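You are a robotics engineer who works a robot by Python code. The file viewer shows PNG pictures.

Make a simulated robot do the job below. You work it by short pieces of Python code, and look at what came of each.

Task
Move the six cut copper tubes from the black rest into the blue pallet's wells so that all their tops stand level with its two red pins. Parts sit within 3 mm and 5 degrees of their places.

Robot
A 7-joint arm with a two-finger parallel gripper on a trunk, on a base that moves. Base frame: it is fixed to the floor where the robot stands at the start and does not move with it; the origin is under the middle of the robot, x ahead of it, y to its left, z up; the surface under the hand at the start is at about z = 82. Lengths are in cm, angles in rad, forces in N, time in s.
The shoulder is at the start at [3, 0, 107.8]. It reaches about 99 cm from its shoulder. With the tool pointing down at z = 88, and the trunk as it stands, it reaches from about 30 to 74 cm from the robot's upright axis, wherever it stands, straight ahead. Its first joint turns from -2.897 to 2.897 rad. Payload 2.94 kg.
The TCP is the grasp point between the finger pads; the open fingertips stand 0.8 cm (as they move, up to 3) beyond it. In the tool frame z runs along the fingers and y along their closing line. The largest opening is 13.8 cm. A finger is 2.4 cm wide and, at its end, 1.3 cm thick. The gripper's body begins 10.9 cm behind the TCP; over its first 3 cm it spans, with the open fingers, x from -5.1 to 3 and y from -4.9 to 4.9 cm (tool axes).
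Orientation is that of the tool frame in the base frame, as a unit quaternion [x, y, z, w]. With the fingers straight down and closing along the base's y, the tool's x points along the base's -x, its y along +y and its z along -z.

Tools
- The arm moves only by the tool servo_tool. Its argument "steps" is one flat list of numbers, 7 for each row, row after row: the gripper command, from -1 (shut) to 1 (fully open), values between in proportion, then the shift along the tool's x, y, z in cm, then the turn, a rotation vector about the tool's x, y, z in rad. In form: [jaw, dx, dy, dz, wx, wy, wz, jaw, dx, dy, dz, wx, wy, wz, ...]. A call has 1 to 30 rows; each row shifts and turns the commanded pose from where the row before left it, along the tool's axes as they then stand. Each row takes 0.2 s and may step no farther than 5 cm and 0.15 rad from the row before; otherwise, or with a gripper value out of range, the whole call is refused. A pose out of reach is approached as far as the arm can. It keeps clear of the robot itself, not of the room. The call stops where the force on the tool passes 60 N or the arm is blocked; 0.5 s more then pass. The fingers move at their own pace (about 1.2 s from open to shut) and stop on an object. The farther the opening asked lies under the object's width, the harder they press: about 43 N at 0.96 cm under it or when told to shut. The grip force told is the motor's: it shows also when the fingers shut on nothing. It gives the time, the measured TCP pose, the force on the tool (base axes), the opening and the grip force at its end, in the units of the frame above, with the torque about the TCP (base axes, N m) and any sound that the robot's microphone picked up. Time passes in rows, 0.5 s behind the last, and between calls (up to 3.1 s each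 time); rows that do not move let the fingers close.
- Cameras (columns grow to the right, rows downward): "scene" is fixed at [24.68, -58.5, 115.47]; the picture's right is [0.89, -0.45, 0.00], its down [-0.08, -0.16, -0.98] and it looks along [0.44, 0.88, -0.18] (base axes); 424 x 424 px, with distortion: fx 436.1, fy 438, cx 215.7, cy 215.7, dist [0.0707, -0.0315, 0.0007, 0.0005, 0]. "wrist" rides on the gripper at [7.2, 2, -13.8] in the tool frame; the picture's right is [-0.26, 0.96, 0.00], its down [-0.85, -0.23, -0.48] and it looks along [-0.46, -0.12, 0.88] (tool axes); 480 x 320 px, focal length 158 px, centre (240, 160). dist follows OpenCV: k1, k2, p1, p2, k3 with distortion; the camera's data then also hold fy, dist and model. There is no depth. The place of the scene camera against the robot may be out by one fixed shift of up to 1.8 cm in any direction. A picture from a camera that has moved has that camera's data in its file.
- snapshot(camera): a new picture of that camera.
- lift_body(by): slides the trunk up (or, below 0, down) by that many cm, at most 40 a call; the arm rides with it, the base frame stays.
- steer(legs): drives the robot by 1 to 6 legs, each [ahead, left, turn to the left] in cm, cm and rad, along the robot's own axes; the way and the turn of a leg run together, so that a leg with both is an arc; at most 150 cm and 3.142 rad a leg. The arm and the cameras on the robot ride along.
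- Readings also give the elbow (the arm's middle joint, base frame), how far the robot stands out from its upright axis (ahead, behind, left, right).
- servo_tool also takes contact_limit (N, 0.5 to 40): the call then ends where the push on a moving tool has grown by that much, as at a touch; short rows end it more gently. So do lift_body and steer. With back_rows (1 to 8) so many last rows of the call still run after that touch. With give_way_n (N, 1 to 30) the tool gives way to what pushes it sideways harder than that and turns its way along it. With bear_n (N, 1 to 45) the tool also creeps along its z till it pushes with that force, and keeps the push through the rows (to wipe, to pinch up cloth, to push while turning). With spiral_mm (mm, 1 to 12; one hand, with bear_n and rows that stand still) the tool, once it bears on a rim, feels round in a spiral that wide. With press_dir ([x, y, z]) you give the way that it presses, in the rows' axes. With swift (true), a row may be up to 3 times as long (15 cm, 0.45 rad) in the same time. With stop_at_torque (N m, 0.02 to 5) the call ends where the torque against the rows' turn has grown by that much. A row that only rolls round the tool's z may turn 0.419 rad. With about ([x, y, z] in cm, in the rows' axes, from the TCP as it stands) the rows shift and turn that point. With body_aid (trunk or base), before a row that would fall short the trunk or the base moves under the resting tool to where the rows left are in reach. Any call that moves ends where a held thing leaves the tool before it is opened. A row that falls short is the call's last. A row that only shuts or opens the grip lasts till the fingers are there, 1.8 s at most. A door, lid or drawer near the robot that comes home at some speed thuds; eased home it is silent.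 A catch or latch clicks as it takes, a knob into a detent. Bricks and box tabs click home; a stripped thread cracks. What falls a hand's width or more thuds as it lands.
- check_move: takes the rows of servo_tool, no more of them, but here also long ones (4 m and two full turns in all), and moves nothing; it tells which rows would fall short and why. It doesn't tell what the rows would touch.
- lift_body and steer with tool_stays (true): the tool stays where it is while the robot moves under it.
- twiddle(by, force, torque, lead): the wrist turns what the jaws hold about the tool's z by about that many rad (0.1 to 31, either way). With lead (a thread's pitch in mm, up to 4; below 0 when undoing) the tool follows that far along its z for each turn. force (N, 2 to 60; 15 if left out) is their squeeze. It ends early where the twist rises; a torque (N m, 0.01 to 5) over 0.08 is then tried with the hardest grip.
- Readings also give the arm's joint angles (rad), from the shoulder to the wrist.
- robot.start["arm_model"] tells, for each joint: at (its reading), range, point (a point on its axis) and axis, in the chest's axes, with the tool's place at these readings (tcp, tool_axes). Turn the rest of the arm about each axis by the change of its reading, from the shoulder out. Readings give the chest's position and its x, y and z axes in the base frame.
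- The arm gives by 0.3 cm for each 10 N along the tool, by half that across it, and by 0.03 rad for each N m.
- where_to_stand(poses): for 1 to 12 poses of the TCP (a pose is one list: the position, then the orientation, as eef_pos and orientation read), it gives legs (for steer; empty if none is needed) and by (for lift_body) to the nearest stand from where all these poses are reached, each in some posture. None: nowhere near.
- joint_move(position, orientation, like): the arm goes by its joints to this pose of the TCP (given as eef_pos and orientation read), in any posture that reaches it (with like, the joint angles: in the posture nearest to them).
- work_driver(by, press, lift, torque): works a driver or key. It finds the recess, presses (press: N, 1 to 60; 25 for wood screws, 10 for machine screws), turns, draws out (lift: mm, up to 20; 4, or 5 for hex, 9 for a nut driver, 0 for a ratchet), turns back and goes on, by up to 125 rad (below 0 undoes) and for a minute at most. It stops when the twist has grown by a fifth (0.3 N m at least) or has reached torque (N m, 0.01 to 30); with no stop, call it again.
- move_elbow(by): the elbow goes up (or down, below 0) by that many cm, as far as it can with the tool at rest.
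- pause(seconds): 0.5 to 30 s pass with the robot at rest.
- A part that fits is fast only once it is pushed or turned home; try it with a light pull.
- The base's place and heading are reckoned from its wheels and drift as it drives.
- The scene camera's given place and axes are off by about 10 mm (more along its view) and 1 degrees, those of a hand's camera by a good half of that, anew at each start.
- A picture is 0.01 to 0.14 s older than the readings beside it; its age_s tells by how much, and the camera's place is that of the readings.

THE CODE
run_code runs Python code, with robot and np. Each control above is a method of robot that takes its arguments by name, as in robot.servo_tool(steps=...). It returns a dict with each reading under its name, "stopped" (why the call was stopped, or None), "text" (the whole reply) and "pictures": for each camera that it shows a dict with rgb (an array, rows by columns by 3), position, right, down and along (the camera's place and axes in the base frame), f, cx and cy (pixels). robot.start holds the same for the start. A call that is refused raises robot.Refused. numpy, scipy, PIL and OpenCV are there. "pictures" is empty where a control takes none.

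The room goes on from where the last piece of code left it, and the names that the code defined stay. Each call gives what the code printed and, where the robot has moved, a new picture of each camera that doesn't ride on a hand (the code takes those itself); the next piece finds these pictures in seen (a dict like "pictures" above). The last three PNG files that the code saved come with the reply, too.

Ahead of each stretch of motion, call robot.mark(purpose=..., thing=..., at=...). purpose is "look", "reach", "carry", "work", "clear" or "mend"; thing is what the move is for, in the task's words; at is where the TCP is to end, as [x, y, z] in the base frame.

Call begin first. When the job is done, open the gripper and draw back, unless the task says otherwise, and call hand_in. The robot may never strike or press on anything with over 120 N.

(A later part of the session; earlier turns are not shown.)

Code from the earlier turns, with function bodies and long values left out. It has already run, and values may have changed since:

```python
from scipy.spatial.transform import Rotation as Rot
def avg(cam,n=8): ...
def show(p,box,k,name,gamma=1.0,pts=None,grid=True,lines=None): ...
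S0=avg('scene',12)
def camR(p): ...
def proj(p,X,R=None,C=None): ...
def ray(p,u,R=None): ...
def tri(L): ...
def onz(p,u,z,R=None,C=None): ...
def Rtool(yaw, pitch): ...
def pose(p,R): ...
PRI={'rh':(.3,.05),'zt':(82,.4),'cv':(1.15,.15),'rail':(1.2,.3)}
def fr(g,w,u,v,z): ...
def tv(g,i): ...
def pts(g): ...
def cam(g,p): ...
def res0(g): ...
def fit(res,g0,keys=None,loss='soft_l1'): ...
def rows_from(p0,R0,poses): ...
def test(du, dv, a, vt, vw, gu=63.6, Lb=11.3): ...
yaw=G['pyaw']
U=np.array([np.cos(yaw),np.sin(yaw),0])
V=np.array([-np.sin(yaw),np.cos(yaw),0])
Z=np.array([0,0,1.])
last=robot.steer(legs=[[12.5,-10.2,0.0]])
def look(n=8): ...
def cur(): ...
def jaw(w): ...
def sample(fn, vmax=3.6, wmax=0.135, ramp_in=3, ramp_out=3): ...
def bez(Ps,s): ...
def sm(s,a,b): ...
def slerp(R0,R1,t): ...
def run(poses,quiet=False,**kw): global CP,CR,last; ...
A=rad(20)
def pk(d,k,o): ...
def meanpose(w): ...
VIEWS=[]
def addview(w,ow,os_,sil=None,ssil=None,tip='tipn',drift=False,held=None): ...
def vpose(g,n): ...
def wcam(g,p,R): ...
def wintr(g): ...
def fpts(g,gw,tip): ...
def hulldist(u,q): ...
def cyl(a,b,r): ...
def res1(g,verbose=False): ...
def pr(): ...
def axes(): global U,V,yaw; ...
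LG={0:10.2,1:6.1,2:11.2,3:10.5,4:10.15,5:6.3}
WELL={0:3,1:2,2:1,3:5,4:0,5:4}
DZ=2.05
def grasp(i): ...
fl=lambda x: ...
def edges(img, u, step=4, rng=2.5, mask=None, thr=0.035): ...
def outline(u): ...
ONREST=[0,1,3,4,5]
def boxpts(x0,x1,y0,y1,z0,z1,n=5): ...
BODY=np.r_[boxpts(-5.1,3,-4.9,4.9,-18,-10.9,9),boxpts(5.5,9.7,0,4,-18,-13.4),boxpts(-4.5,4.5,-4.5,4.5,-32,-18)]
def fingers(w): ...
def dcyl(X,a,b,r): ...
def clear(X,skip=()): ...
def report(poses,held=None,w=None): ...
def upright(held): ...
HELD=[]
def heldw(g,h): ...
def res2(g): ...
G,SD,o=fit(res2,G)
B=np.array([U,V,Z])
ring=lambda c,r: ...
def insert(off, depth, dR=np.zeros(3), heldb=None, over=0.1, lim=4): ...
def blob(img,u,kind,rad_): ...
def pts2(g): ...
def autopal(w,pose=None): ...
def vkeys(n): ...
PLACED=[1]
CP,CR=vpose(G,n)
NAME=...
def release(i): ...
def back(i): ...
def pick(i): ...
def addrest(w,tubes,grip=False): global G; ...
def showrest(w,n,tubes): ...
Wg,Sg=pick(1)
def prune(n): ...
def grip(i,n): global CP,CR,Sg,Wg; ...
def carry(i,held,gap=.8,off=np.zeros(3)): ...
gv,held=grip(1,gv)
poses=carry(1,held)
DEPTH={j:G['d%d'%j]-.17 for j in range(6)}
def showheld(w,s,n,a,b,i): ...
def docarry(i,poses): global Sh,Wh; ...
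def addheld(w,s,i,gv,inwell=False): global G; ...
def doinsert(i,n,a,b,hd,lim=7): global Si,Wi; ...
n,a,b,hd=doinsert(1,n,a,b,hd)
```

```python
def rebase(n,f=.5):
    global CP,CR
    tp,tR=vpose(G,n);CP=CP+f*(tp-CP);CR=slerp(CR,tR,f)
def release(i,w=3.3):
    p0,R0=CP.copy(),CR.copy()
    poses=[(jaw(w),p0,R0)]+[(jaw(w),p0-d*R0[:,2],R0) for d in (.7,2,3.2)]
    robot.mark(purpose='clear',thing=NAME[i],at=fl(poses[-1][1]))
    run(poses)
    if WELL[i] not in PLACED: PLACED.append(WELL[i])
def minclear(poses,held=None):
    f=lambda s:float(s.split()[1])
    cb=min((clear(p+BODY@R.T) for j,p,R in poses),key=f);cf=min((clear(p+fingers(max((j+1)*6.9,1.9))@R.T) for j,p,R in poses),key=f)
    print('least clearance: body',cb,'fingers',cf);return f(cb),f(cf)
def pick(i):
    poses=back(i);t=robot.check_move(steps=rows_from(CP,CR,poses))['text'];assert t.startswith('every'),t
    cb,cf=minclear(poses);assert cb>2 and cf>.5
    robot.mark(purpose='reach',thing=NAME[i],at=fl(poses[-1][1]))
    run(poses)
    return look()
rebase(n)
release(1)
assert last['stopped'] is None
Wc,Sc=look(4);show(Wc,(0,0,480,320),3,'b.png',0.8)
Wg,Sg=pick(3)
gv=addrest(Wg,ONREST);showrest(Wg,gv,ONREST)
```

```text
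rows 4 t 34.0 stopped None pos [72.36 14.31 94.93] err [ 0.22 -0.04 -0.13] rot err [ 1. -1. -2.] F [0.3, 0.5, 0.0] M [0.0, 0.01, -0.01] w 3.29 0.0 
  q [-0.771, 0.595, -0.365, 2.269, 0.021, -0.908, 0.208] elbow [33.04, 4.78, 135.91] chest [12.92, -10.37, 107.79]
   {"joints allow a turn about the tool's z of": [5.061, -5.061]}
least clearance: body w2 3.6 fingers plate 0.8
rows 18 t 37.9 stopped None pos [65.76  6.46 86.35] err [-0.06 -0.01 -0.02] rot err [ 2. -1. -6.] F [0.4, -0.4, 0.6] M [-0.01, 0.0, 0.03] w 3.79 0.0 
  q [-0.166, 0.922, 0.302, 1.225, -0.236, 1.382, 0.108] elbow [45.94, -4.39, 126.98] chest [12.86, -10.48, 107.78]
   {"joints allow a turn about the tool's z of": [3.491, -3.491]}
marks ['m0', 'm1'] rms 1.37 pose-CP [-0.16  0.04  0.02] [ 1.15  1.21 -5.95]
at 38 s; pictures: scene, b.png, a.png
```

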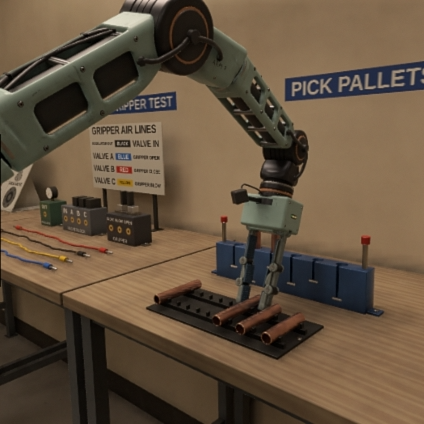

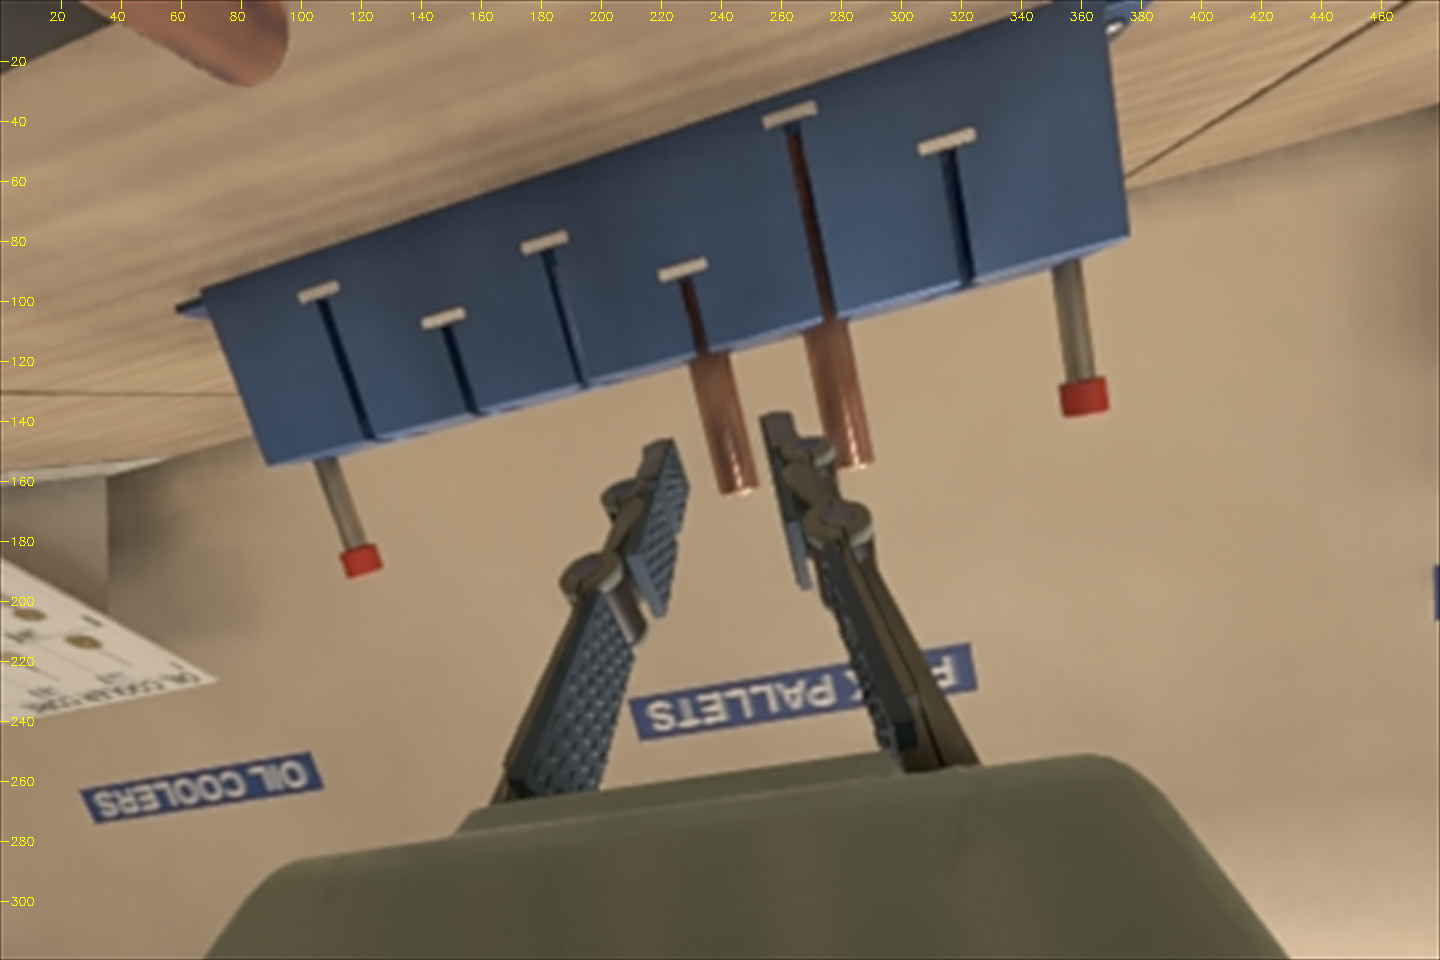

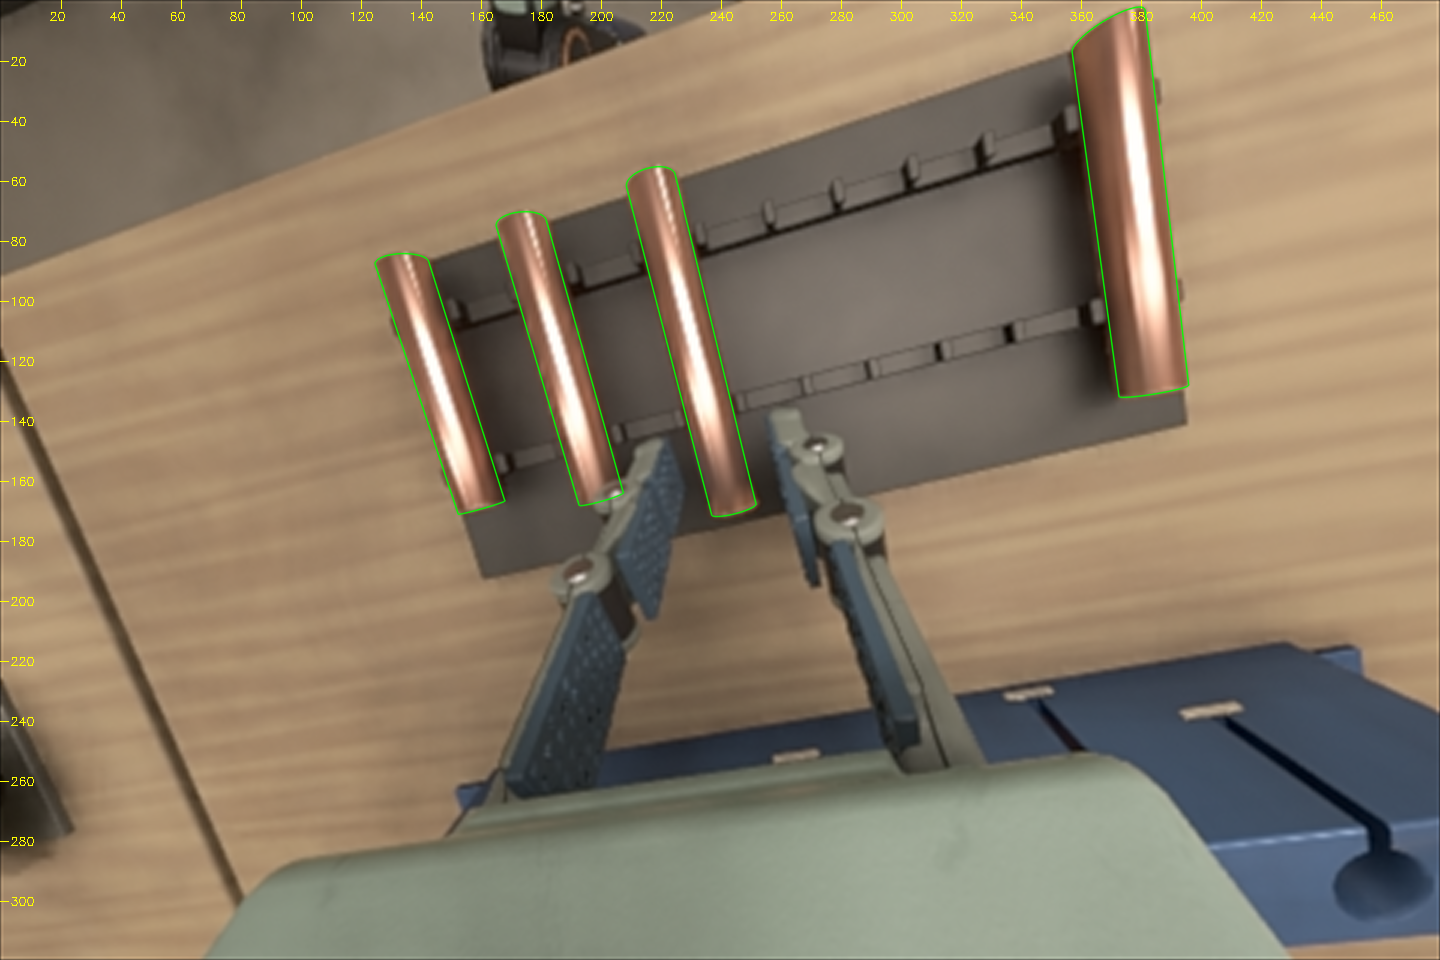

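```python
def grip(i,n):
    global Wg,Sg
    prune(n);dv=(grasp(i)[0]-vpose(G,n)[0])@V
    run(([(-1,CP+dv*.8*V,CR)] if abs(dv)>.12 else [])+[(-1,CP+(dv*.8*V if abs(dv)>.12 else 0),CR)]*(3 if abs(dv)>.12 else 1))
    assert 1.6<last['gripper_width']<2.1
    Wg,Sg=look();m=addrest(Wg,ONREST,grip=True);prune(m)
    ONREST.remove(i);rebase(m);tp,tR=vpose(G,m);q=pts2(G)
    hd=(tR.T@(q['n%d'%i]-tp),tR.T@(q['f%d'%i]-tp));print('held',hd)
    return m,hd
def checkcarry(i,poses,held):
    end=(-1,poses[-1][1]-(.85+DEPTH[WELL[i]])*Z,poses[-1][2])
    t=robot.check_move(steps=rows_from(CP,CR,poses+[end]))['text'];assert t.startswith('every'),t
    cb,cf=minclear(poses);minclear([end]);a,b=held
    X=np.concatenate([cyl(a+(b-a)*t,b,.9)[:48:4] for t in np.linspace(0,.99,14)])
    ct=min((clear(p+X@R.T) for j,p,R in poses[2:-2]),key=lambda s:float(s.split()[1]));print('tube',ct)
    assert cb>2 and cf>1 and float(ct.split()[1])>1.8
gv,held=grip(3,gv)
poses=carry(3,held);checkcarry(3,poses,held)
n,a,b,hd=docarry(3,poses)
```

```text
rows 1 t 38.6 stopped None pos [65.76  6.45 86.35] err [-0.06 -0.02 -0.02] rot err [ 2. -1. -6.] F [-0.8, -0.3, 0.7] M [0.01, 0.03, -0.02] w 1.94 41.5 
  q [-0.166, 0.922, 0.302, 1.225, -0.236, 1.382, 0.108] elbow [45.94, -4.39, 126.98] chest [12.85, -10.49, 107.78]
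   {'mean force': [-0.09, -0.03, -0.06], "joints allow a turn about the tool's z of": [3.491, -3.491]}
marks ['m0', 'm1'] rms 1.35 pose-CP [-0.15  0.03  0.01] [ 1.87  2.   -5.26]
held (array([ 9.71, -0.09,  5.61]), array([-1.71, -0.02,  1.43]))
least clearance: body w2 3.8 fingers plate 1.5
least clearance: body t5 5.0 fingers pin1 1.1
tube pallet 2.5
rows 18 t 42.7 stopped None pos [ 80.43   1.51 101.74] err [ 0.13  0.04 -0.09] rot err [ 1.  4. -2.] F [0.2, -0.4, -0.5] M [-0.01, -0.01, 0.0] w 1.94 42.9 
  q [0.674, 0.651, 0.902, 2.108, -0.094, -0.546, -0.471] elbow [36.0, -23.3, 135.14] chest [12.85, -10.48, 107.78]
   {"joints allow a turn about the tool's z of": [5.411, -5.061]}
marks ['head1'] edges 49 40 rms 0.42
end-mouth [-0.07  0.09  0.78] axis [ 0.16  0.03 12.12] top over pins 6.99 slip [ 0.01  0.07 -0.13  0.    0.05 -0.01] pose-CP [ 0.1   0.1  -0.05] [ 1.64  3.46 -1.96]
at 43 s; pictures: scene, a.png, b.png
```

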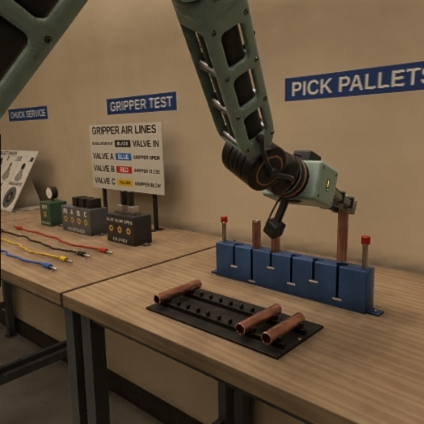

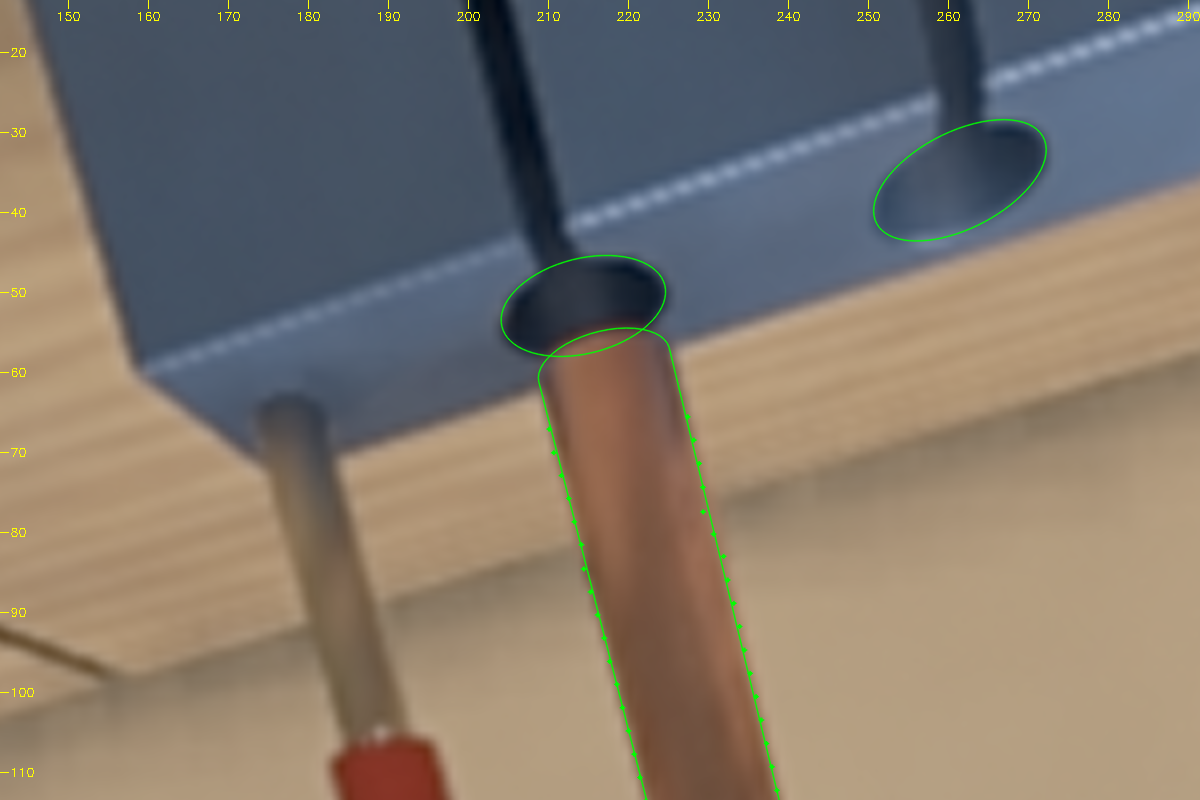

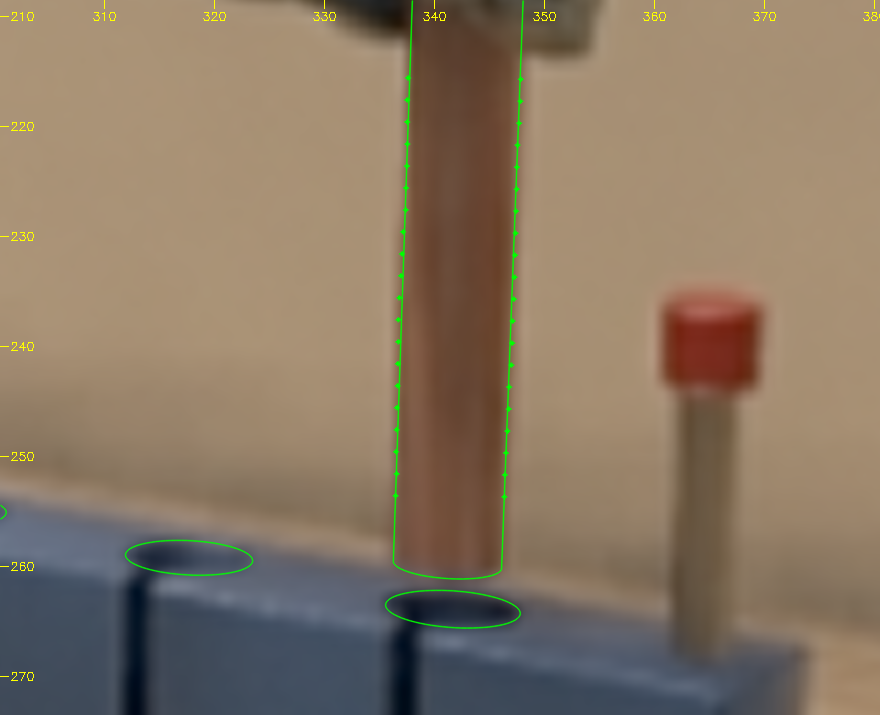

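```python
n,a,b,hd=doinsert(3,n,a,b,hd)
```

```text
rows 22 t 47.3 stopped None pos [80.37  1.49 94.99] err [0.06 0.13 0.15] rot err [3. 1. 2.] F [0.2, 2.0, -0.2] M [0.11, 0.01, 0.03] w 1.94 42.9 
  q [0.618, 0.826, 0.812, 2.115, -0.176, -0.703, -0.517] elbow [40.06, -24.81, 130.39] chest [12.85, -10.48, 107.78]
   {"joints allow a turn about the tool's z of": [5.411, -5.061]}
marks ['m2', 'm3', 'm4', 'm5'] edges 10 8 rms 0.32
end-mouth [ 0.03 -0.11 -6.04] axis [-0.08  0.09 12.15] top over pins 0.21 slip [ 0.    0.02 -0.02  0.    0.07 -0.01] pose-CP [0.   0.04 0.14] [0.89 1.48 0.11]
at 47 s; pictures: scene, a.png
```

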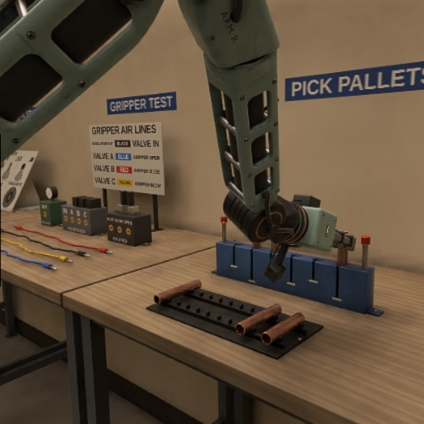

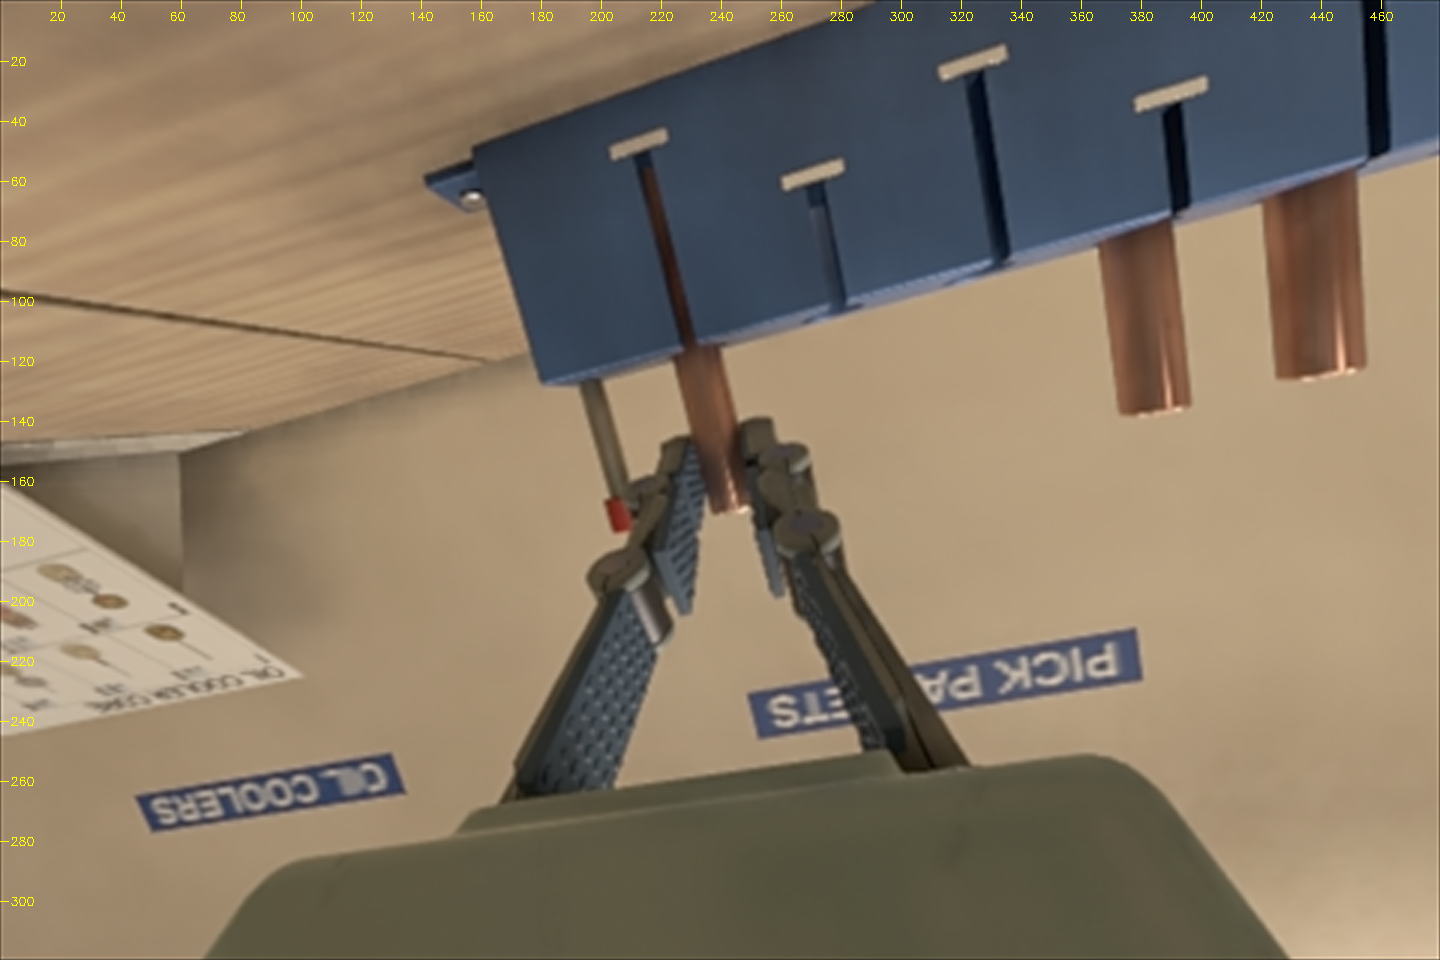

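```python
rebase(n)
release(3,2.9)
assert last['stopped'] is None
Wc,Sc=look(4);show(Wc,(0,0,480,320),3,'b.png',0.8)
Wg,Sg=pick(5)
gv=addrest(Wg,ONREST);showrest(Wg,gv,ONREST)
```

```text
rows 4 t 48.7 stopped None pos [77.51  0.36 95.92] err [ 0.01  0.09 -0.06] rot err [1. 0. 1.] F [0.9, -1.2, -0.4] M [-0.03, -0.02, 0.0] w 2.93 0.0 
  q [0.679, 0.764, 0.836, 2.213, -0.197, -0.731, -0.489] elbow [38.3, -25.31, 132.12] chest [12.84, -10.49, 107.78]
   {"joints allow a turn about the tool's z of": [5.411, -4.887]}
least clearance: body t5 6.7 fingers t4 0.8
rows 18 t 52.6 stopped None pos [65.69 -4.39 86.21] err [ 0.08  0.   -0.16] rot err [ 0. -1. -4.] F [0.6, -0.5, -0.4] M [0.01, 0.01, -0.04] w 3.8 0.0 
  q [-0.014, 0.84, 0.236, 1.37, -0.241, 1.302, -0.065] elbow [44.99, -9.02, 129.59] chest [12.86, -10.49, 107.78]
   {"joints allow a turn about the tool's z of": [3.84, -3.316]}
marks ['m1', 'm2'] rms 1.24 pose-CP [ 0.07 -0.1  -0.05] [-0.3  -1.79 -2.51]
at 53 s; pictures: scene, b.png, a.png
```

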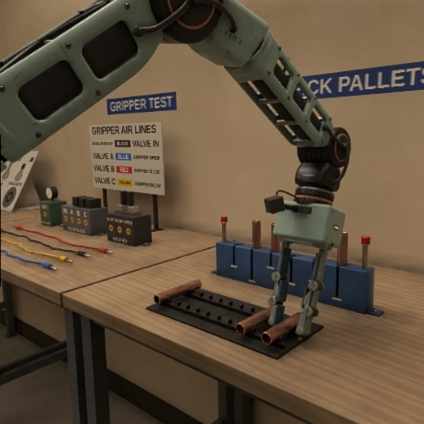

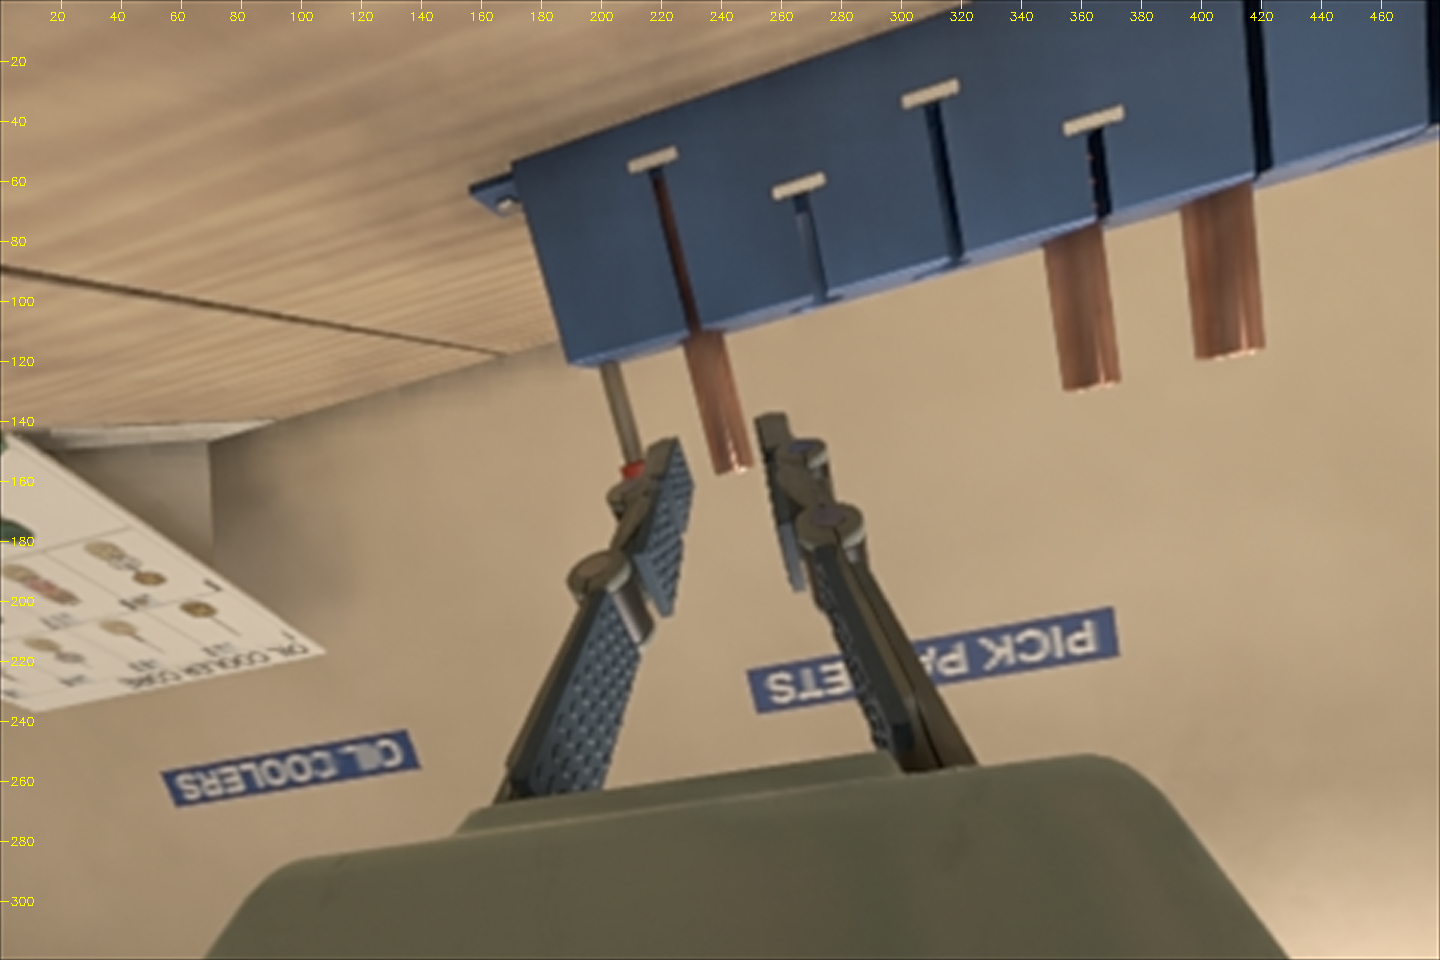

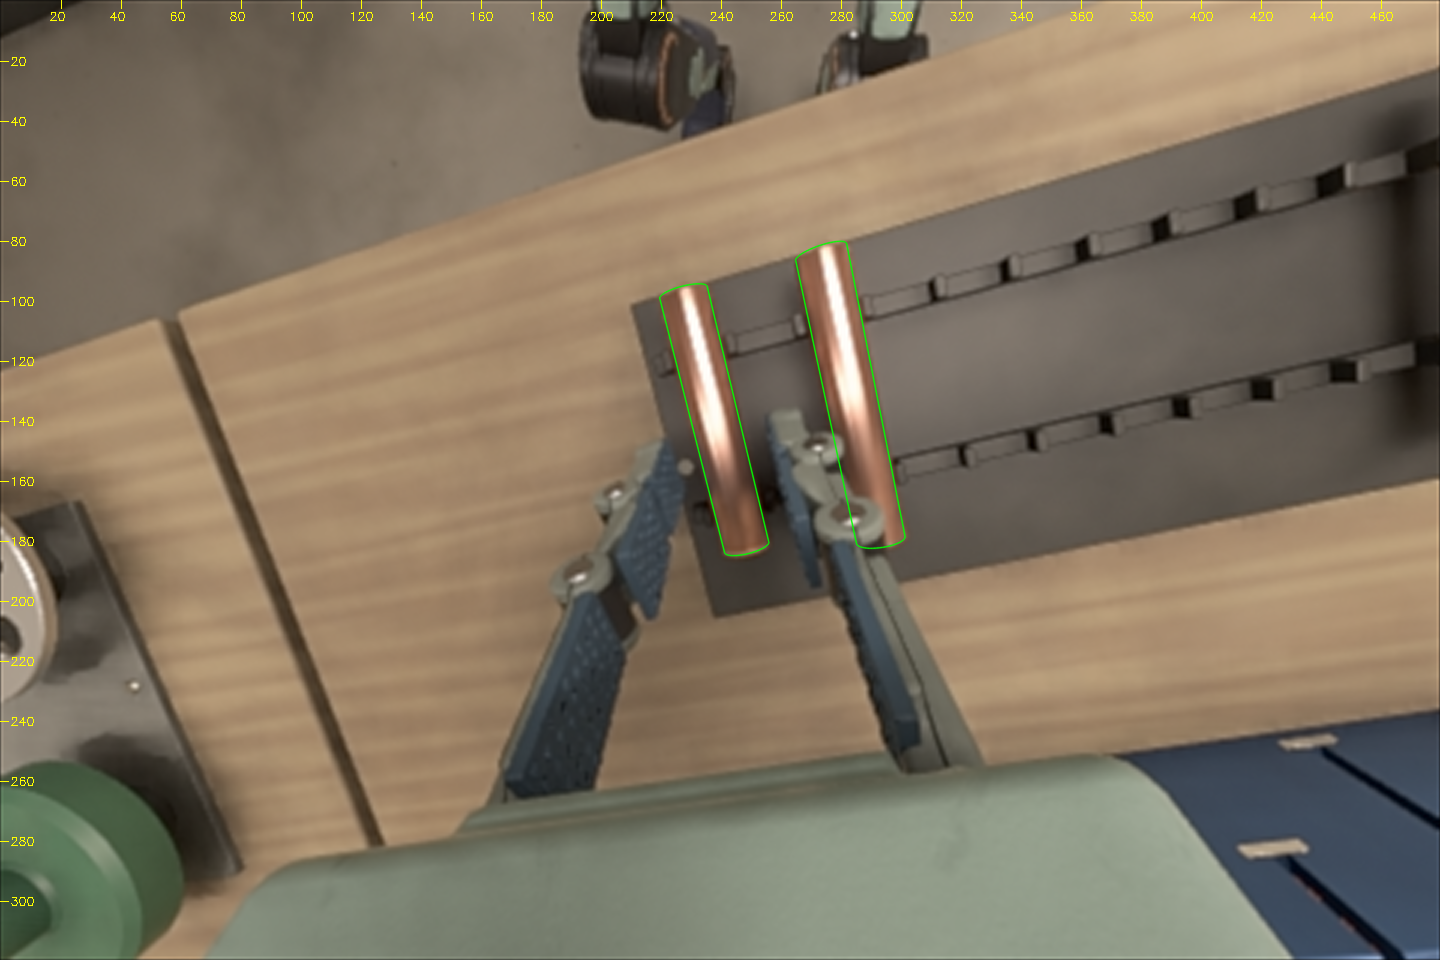

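```python
gv,held=grip(5,gv)
poses=carry(5,held);checkcarry(5,poses,held)
n,a,b,hd=docarry(5,poses)
```

```text
rows 1 t 53.4 stopped None pos [65.69 -4.36 86.23] err [ 0.08  0.03 -0.14] rot err [ 2. -3. -6.] F [0.8, 1.3, -0.3] M [0.04, -0.02, -0.04] w 1.95 42.7 
  q [-0.014, 0.838, 0.236, 1.372, -0.239, 1.302, -0.065] elbow [44.99, -9.02, 129.59] chest [12.85, -10.48, 107.78]
   {'mean force': [0.08, 0.64, 0.29], "joints allow a turn about the tool's z of": [3.84, -3.316]}
marks ['m1', 'm2'] rms 1.68 pose-CP [ 0.05 -0.04 -0.11] [ 1.28 -6.7  -4.57]
held (array([6.03, 0.01, 4.08]), array([-3.16,  0.06,  0.8 ]))
least clearance: body w5 7.7 fingers plate 1.5
least clearance: body t4 3.2 fingers pallet 1.1
tube pallet 2.6
rows 18 t 57.3 stopped None pos [78.79  6.17 97.62] err [ 0.22  0.01 -0.22] rot err [-3.  3. -3.] F [0.5, -0.5, 0.3] M [0.02, 0.04, 0.0] w 1.95 42.8 
  q [0.265, 0.604, 0.527, 2.154, -0.113, -0.735, -0.255] elbow [38.51, -14.74, 135.54] chest [12.88, -10.49, 107.78]
   {"joints allow a turn about the tool's z of": [5.236, -5.061]}
marks ['m2', 'm4', 'm5', 'head1'] edges 23 18 rms 0.26
end-mouth [ 0.12 -0.02  0.6 ] axis [0.05 0.03 9.77] top over pins 4.45 slip [-0.   -0.    0.01 -0.   -0.03  0.  ] pose-CP [ 0.15 -0.01 -0.19] [-1.41  5.46 -2.57]
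at 57 s; pictures: scene, a.png, b.png
```

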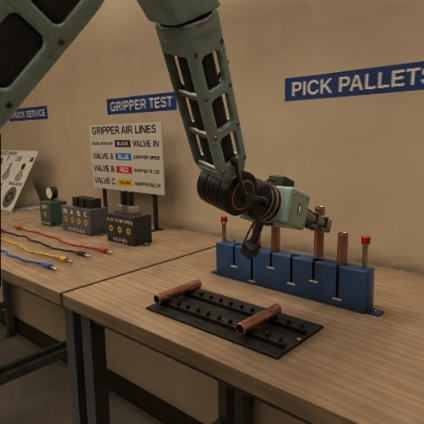

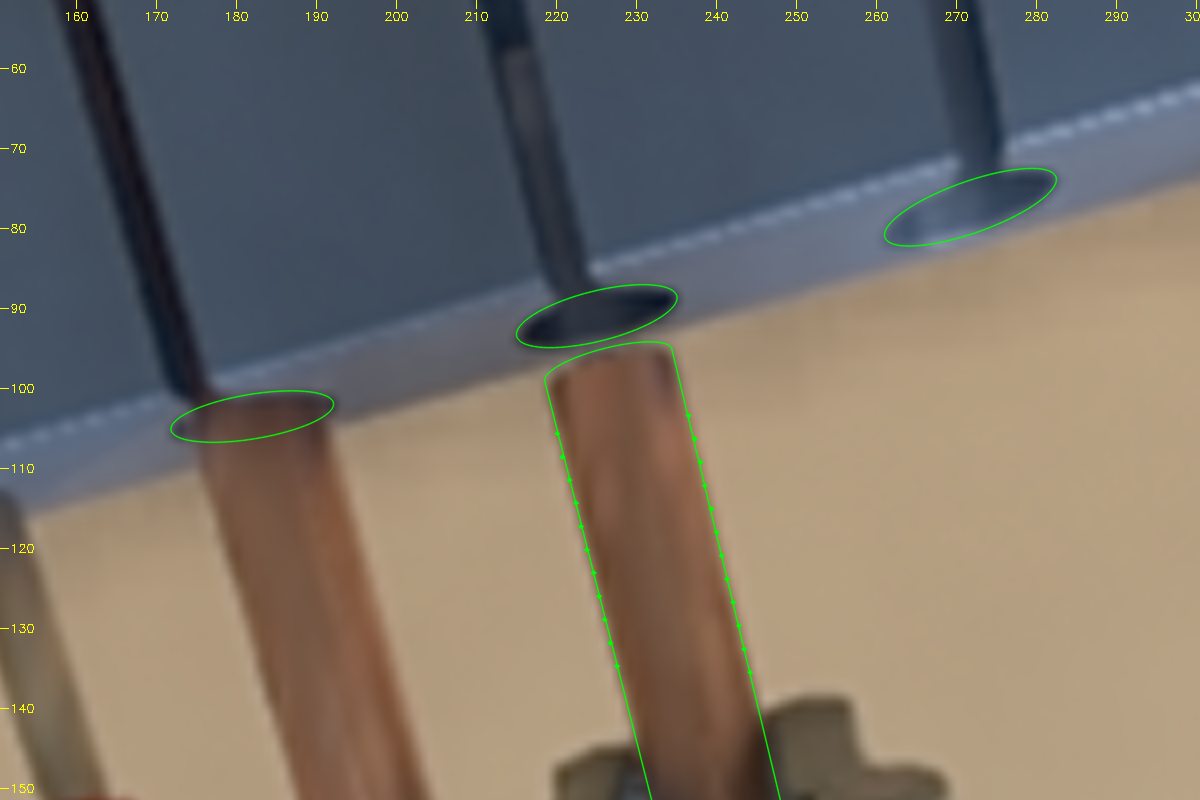

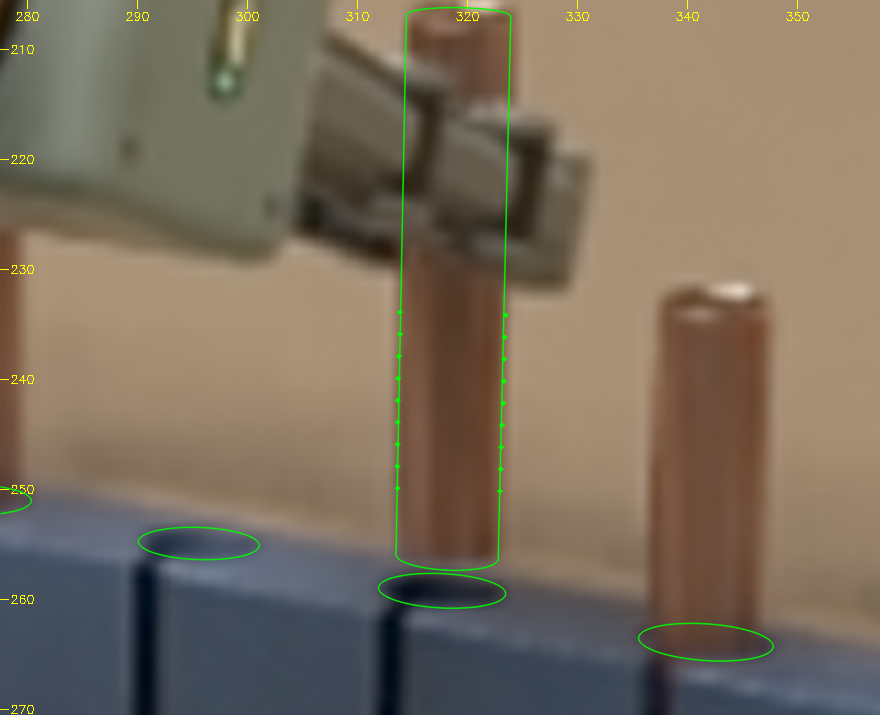

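```python
n,a,b,hd=doinsert(5,n,a,b,hd)
```

```text
rows 16 t 60.8 stopped None pos [78.57  6.13 93.4 ] err [ 0.13  0.02 -0.02] rot err [ 0.  6. -1.] F [-0.6, 0.1, -0.1] M [0.02, -0.03, 0.04] w 1.95 43.0 
  q [0.243, 0.719, 0.494, 2.15, -0.138, -0.84, -0.281] elbow [41.44, -15.11, 132.81] chest [12.85, -10.49, 107.78]
   {"joints allow a turn about the tool's z of": [5.236, -4.887]}
marks ['m0', 'm2', 'm3', 'm4', 'm5', 'head1'] edges 0 0 rms 0.52
end-mouth [-0.1   0.07 -3.69] axis [0.02 0.01 9.76] top over pins 0.16 slip [0. 0. 0. 0. 0. 0.] pose-CP [ 0.06  0.03 -0.07] [ 2.    5.7  -1.68]
at 61 s; pictures: scene, a.png
```

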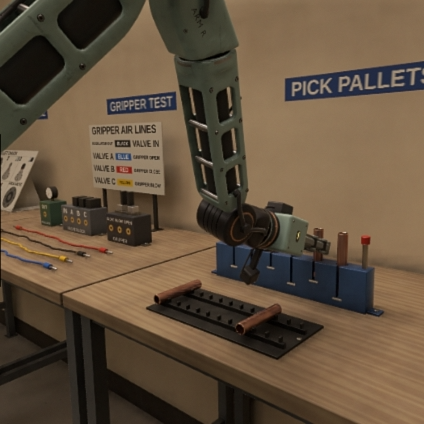

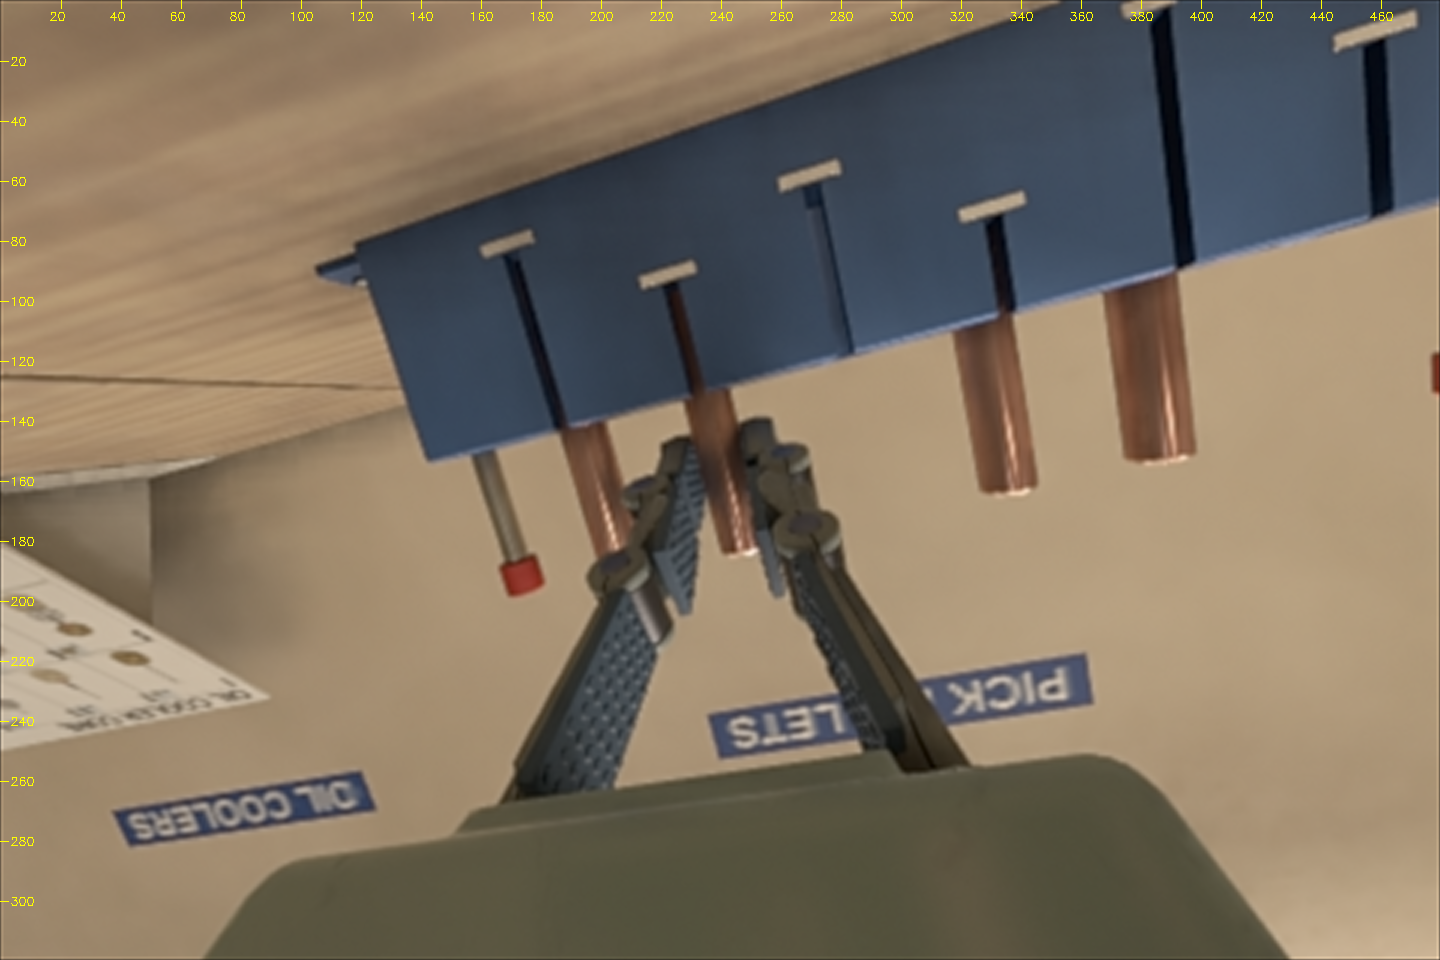

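```python
def grasp(i):
    R=Rtool(yaw,-A);return fr(G,'r',G['n%d'%i]+LG[i],tv(G,i),G['tz']+(.1 if i in(4,0) else 0))-DZ*R[:,2],R
LG[4]=10.2;LG[0]=10.3
rebase(n)
release(5,3.2)
assert last['stopped'] is None
Wc,Sc=look(4);show(Wc,(0,0,480,320),3,'b.png',0.8)
Wg,Sg=pick(4)
gv=addrest(Wg,ONREST);showrest(Wg,gv,ONREST)
def corner(n,i):
    tp,tR=vpose(G,n);print('finger corner from chock top middle',B@(tp+tR@[1.2,0,G['tipc']]-fr(G,'r',G['rb'],tv(G,i),G['ch'])))
corner(gv,4)
```

```text
rows 4 t 62.5 stopped None pos [75.64  5.16 94.48] err [-0.01  0.13  0.02] rot err [-0.  3. -3.] F [0.9, 0.3, -0.3] M [-0.03, 0.0, -0.01] w 3.2 0.1 
  q [0.276, 0.648, 0.504, 2.255, -0.148, -0.873, -0.26] elbow [39.74, -15.22, 134.62] chest [12.85, -10.49, 107.78]
   {"joints allow a turn about the tool's z of": [5.236, -4.887]}
least clearance: body w4 3.9 fingers plate 0.9
rows 18 t 66.3 stopped None pos [67.61  1.78 86.48] err [0.22 0.09 0.01] rot err [-1.  1.  2.] F [0.0, 0.2, 0.5] M [0.01, 0.01, 0.03] w 3.81 0.1 
  q [-0.195, 0.913, 0.106, 1.201, -0.124, 1.382, -0.059] elbow [45.89, -4.4, 127.05] chest [12.86, -10.48, 107.78]
   {"joints allow a turn about the tool's z of": [3.491, -3.316]}
marks ['m0', 'm1', 'm5'] rms 1.25 pose-CP [ 0.14 -0.05  0.12] [-2.49  3.4   2.94]
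finger corner from chock top middle [ 0.68 -0.06  0.19]
at 66 s; pictures: scene, b.png, a.png
```

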